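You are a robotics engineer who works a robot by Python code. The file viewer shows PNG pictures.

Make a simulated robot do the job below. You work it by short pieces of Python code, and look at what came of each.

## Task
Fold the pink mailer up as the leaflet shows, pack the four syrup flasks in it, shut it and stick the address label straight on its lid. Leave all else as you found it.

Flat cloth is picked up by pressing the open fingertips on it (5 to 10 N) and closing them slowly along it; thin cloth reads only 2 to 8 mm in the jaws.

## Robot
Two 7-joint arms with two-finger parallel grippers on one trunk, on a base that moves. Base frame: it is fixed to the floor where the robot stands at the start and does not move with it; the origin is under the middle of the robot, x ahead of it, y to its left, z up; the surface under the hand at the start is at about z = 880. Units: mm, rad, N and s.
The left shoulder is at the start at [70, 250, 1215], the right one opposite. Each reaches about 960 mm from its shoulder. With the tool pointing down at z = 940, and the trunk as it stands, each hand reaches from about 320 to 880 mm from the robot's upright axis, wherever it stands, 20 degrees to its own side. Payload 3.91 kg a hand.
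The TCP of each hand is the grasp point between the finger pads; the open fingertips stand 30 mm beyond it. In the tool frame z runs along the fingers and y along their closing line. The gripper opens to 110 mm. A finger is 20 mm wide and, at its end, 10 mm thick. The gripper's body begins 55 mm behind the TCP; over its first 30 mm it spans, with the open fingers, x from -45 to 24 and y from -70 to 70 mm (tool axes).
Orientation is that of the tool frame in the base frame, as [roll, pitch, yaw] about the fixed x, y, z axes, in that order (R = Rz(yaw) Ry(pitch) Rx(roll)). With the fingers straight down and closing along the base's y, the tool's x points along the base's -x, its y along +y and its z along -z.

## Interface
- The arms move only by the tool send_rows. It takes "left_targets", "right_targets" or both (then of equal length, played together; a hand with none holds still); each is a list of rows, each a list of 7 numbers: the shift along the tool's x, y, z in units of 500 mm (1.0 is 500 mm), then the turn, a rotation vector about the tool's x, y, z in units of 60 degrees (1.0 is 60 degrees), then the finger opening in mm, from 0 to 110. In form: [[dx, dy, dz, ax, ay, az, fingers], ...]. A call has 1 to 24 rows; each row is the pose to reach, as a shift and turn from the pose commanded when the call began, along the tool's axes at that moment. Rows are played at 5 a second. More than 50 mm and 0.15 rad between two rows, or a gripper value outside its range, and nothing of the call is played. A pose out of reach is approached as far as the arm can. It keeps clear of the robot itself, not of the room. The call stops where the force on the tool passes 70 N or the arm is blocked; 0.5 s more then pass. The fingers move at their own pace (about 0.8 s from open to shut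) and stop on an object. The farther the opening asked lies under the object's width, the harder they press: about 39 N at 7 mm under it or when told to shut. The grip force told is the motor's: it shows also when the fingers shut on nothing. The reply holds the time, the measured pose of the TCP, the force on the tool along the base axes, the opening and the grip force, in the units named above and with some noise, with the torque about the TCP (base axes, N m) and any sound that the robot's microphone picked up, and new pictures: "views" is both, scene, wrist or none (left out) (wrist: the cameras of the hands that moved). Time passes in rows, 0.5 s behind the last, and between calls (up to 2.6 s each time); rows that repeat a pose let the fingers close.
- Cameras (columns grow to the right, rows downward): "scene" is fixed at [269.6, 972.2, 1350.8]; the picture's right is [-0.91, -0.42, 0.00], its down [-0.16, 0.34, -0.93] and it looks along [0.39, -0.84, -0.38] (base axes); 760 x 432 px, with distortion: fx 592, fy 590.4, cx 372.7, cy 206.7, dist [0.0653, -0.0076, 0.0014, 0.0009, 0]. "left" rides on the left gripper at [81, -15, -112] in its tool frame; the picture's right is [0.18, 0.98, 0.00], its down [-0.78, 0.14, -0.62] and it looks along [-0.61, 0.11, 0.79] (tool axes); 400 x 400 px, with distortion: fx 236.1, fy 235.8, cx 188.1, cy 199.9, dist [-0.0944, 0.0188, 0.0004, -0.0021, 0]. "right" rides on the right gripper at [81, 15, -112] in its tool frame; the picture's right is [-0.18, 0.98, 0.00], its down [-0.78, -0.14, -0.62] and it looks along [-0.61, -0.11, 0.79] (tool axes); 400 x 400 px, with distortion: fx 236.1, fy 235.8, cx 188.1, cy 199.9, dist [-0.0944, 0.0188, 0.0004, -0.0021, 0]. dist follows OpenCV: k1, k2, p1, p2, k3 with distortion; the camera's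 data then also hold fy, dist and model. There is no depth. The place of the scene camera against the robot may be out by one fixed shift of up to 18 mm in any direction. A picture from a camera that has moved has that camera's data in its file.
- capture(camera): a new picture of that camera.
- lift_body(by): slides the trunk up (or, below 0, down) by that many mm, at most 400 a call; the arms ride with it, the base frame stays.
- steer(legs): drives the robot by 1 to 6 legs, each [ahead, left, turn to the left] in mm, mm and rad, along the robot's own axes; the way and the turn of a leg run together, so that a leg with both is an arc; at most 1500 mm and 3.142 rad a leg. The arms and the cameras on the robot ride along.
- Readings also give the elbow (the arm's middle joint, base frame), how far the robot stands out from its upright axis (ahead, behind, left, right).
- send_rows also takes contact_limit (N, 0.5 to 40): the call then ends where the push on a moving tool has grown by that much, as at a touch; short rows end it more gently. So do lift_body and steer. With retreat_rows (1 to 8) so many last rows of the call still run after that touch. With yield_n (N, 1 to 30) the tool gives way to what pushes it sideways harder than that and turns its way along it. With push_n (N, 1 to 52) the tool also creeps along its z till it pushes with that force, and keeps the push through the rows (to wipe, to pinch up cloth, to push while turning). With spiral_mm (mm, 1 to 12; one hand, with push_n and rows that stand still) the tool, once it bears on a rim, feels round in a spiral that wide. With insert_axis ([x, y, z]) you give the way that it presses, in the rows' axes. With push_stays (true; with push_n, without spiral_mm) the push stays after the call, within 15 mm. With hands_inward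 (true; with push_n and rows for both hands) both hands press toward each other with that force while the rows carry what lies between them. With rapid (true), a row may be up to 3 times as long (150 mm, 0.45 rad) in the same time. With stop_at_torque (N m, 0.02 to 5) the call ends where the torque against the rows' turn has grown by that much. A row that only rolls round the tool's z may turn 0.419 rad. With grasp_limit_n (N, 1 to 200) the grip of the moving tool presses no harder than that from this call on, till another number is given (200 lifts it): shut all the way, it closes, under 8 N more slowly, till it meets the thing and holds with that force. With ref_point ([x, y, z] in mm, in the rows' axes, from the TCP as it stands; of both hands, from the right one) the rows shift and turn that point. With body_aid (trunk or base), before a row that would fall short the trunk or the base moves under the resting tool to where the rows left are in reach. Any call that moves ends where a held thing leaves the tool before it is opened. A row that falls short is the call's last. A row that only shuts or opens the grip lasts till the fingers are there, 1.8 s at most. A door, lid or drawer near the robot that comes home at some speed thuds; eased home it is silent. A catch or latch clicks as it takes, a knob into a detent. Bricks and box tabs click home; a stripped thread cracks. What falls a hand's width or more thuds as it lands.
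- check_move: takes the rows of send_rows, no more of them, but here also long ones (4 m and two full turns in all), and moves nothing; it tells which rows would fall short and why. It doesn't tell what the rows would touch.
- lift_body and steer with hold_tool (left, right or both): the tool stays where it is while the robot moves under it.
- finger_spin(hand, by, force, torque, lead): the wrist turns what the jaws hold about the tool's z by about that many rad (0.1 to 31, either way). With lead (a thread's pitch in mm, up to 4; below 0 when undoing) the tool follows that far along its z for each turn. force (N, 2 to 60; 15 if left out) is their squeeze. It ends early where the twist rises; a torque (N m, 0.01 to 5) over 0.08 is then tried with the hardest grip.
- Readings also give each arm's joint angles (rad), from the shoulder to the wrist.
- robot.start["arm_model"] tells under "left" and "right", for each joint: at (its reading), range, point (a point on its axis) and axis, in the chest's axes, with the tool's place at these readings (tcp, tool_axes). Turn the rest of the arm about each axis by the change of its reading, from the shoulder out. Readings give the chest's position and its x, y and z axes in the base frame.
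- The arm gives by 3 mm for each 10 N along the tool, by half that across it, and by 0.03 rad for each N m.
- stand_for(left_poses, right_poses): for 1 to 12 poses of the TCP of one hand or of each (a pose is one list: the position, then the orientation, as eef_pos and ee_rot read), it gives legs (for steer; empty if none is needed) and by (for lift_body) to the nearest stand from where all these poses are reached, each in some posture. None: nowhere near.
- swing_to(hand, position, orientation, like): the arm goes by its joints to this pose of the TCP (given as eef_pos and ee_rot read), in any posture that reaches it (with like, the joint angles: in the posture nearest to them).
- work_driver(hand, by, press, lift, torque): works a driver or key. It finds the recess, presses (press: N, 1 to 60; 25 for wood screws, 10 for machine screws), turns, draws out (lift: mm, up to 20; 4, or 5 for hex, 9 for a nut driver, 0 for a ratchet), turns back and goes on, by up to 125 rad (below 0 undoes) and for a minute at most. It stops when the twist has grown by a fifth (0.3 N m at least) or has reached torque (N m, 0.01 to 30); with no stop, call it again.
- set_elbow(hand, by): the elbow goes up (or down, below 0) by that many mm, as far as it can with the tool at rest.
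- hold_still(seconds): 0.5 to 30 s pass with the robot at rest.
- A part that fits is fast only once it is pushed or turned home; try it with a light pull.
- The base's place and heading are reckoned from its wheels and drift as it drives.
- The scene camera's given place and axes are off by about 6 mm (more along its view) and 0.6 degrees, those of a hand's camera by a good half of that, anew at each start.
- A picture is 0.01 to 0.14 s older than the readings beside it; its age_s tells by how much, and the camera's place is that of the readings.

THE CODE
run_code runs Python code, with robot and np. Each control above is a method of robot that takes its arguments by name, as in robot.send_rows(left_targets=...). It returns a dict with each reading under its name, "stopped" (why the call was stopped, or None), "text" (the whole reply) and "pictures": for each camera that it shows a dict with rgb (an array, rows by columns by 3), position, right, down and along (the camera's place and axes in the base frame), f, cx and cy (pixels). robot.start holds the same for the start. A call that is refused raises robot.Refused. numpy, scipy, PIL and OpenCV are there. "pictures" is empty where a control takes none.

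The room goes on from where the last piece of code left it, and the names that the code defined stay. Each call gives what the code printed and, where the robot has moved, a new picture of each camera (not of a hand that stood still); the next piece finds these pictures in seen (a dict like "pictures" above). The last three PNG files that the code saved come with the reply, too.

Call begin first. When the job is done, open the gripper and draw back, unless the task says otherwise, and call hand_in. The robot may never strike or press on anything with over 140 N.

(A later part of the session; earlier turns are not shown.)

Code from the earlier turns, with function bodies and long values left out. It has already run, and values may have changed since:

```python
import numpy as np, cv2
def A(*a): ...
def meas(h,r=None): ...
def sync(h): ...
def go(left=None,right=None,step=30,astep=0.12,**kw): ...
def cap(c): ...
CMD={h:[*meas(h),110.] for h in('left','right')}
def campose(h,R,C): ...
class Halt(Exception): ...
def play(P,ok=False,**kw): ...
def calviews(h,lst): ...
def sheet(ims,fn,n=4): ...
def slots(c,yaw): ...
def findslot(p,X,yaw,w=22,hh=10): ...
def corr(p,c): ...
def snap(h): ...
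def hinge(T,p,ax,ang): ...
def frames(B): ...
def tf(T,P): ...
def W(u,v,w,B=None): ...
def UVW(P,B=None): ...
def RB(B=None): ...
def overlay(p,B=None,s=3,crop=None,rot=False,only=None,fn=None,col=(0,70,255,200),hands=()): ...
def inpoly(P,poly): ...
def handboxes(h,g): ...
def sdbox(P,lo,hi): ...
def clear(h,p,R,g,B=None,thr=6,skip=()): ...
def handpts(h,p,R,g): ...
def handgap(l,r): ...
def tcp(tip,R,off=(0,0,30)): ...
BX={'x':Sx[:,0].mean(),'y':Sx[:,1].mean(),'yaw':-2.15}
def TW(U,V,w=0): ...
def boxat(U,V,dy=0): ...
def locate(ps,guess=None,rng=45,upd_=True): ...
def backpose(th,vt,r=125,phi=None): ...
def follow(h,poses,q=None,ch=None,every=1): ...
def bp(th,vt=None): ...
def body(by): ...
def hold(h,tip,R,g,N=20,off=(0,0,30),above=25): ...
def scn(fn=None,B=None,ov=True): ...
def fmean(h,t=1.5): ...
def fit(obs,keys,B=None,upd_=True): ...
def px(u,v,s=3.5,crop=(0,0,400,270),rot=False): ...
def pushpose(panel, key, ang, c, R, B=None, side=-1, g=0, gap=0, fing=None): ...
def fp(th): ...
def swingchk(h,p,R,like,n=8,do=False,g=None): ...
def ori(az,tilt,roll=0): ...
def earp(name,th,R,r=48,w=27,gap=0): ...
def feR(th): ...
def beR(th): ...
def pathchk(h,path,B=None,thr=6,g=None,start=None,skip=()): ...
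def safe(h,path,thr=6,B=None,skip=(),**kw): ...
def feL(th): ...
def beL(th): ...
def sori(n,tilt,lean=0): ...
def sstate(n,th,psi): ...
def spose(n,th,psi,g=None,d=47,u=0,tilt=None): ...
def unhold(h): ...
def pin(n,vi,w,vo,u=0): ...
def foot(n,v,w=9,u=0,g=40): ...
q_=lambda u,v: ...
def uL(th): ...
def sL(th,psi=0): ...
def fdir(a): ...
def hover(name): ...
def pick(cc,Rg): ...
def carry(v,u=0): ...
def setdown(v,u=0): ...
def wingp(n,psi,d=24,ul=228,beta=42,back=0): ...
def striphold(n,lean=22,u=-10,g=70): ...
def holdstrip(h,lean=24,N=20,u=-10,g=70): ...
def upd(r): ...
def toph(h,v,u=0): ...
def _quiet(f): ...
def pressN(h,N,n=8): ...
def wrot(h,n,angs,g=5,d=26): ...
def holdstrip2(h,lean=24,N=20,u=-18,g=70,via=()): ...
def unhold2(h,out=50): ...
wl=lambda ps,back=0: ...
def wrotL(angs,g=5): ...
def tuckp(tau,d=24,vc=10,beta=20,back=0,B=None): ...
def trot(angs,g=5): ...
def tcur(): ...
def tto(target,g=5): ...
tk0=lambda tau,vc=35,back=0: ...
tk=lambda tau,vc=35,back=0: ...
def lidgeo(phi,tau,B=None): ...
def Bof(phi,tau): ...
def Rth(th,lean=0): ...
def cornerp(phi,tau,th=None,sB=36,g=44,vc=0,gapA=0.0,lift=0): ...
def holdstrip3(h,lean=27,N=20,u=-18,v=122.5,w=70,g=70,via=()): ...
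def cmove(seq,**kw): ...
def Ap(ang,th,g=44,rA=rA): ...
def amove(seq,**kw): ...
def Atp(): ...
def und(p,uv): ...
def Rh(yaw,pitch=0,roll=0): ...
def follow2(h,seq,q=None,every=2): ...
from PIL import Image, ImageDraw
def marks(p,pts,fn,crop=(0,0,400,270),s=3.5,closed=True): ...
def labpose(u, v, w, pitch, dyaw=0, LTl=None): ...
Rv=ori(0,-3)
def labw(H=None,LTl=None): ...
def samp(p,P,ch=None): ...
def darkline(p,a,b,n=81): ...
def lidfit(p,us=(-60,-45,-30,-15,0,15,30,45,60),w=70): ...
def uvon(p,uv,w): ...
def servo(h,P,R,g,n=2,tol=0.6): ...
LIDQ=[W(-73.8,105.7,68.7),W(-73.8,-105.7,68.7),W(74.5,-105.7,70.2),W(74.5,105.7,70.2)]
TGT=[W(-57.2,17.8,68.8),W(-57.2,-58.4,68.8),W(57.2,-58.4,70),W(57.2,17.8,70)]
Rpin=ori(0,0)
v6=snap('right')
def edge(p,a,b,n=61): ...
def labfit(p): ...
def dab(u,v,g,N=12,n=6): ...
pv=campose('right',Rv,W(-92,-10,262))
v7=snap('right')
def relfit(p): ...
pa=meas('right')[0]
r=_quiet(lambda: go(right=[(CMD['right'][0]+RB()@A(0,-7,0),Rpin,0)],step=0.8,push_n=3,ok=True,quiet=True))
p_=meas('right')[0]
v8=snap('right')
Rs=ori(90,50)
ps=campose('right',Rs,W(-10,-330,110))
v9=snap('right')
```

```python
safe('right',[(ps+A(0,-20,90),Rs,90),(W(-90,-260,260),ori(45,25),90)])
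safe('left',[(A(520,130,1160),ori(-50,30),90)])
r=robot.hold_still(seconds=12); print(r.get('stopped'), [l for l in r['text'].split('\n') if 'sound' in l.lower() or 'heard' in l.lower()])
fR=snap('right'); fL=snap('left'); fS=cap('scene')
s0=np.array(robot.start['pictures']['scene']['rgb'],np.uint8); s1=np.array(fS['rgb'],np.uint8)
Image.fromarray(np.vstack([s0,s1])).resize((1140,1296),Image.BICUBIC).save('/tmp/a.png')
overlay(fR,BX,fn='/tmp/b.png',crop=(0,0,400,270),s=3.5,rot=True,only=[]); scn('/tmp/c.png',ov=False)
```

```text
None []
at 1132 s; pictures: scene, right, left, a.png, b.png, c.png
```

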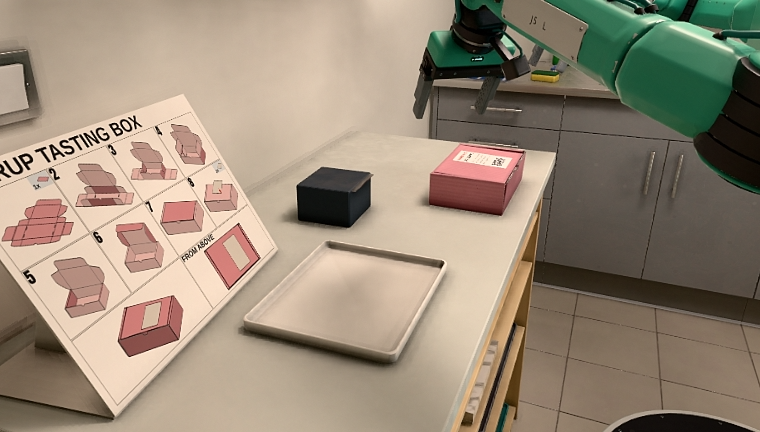

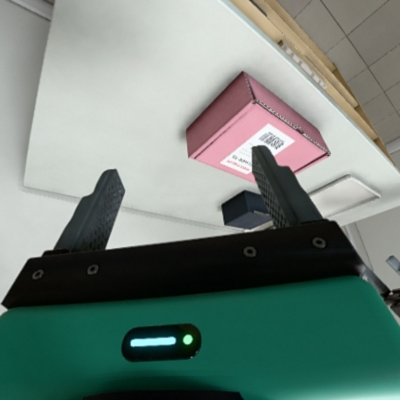

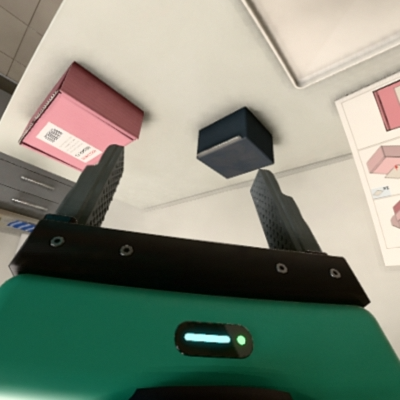

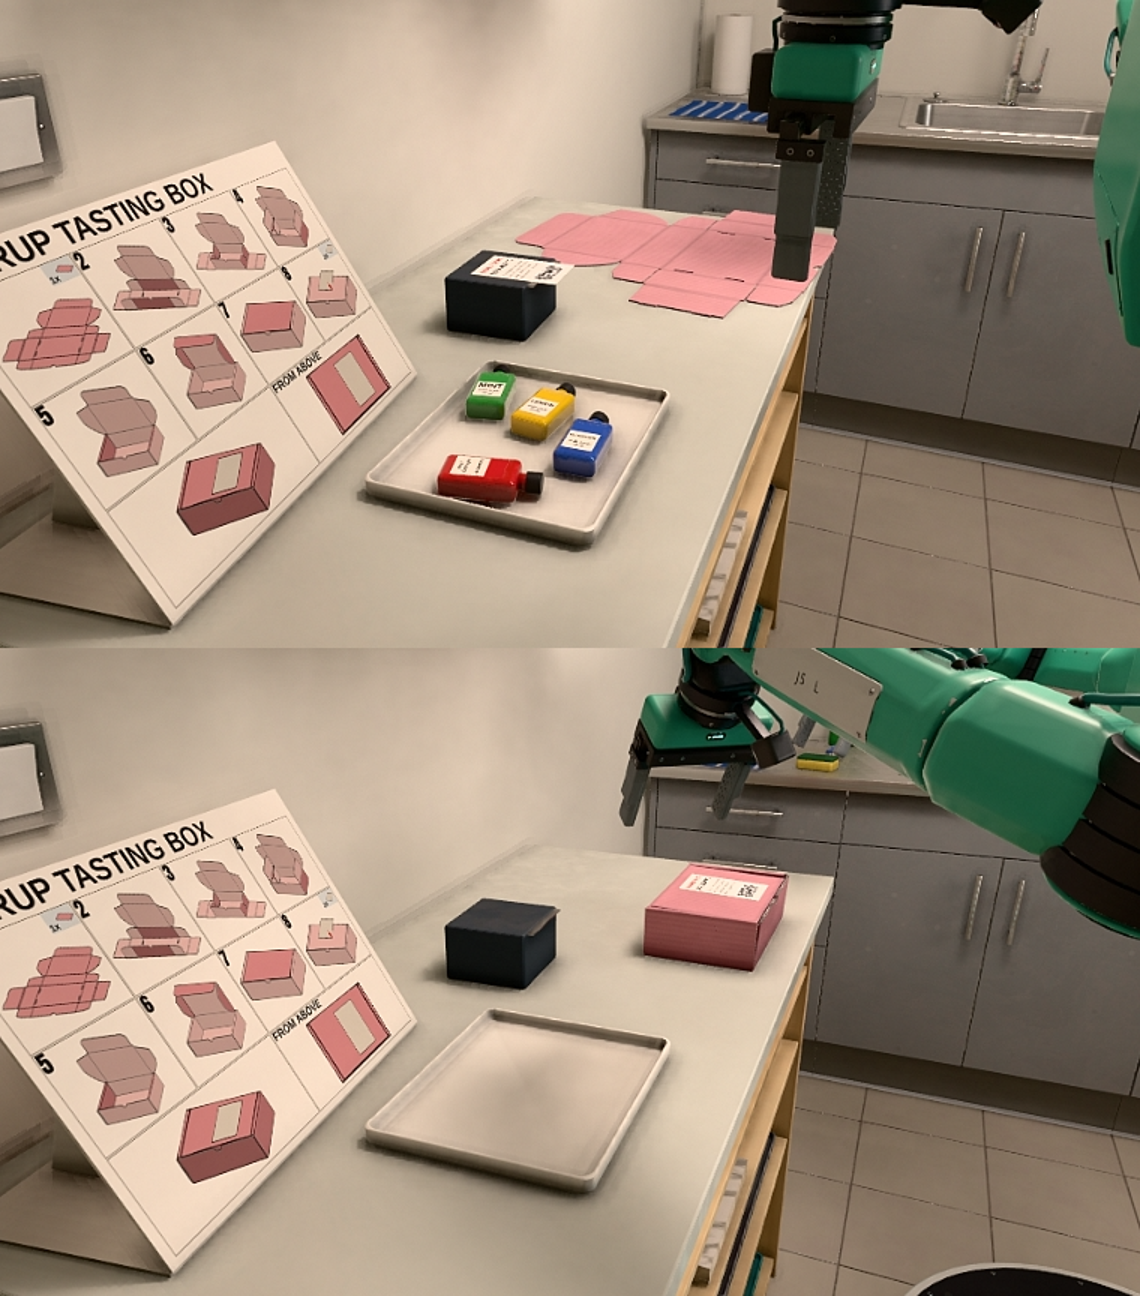

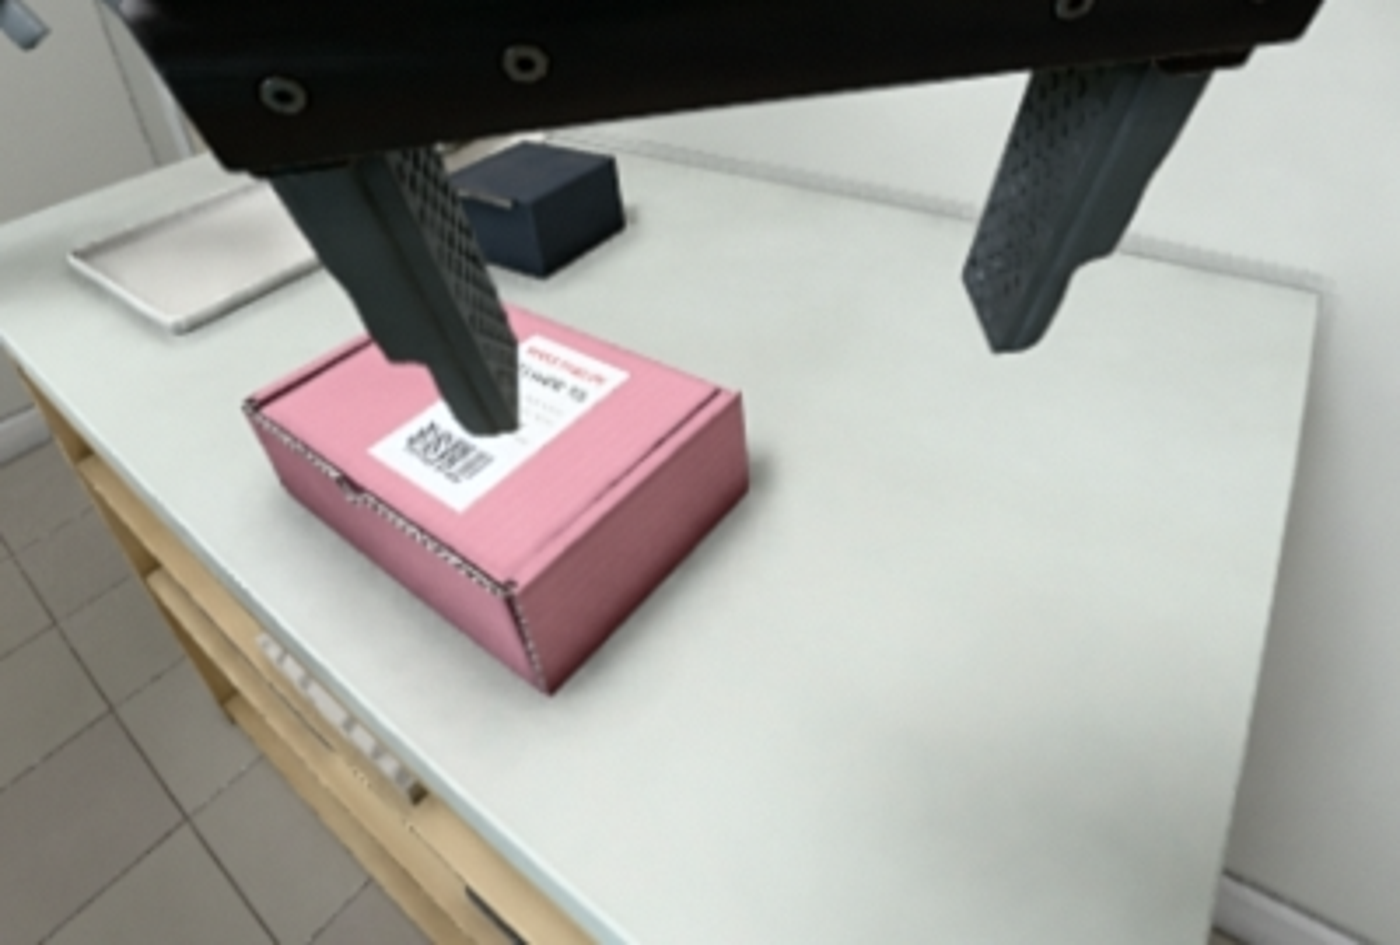

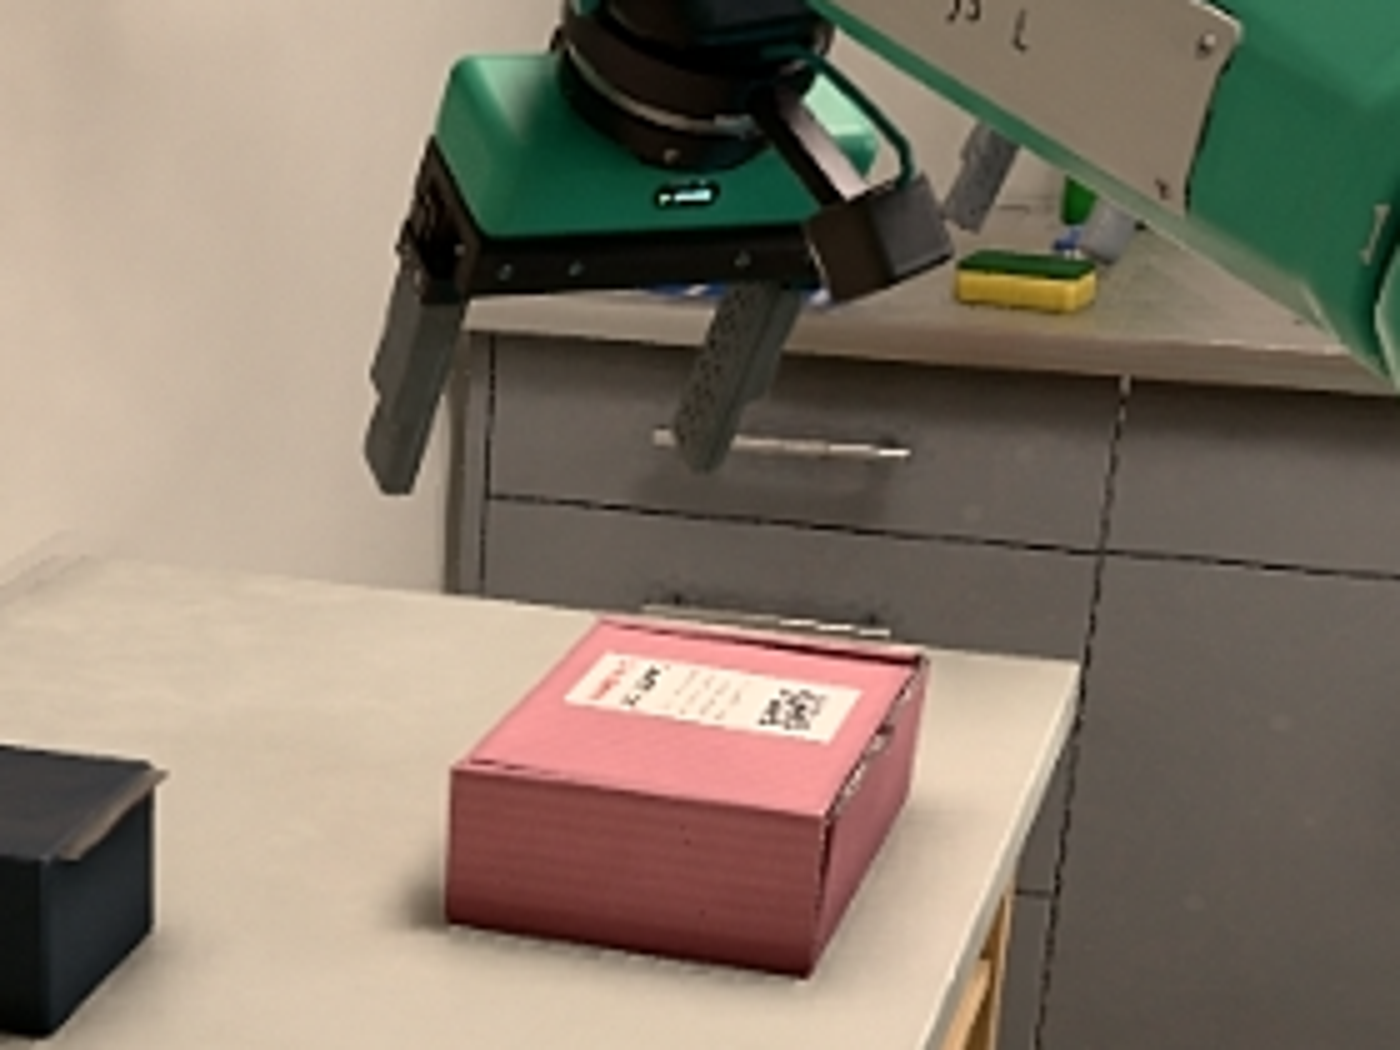

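Request:
hand_in()

```text
Handed in.
```

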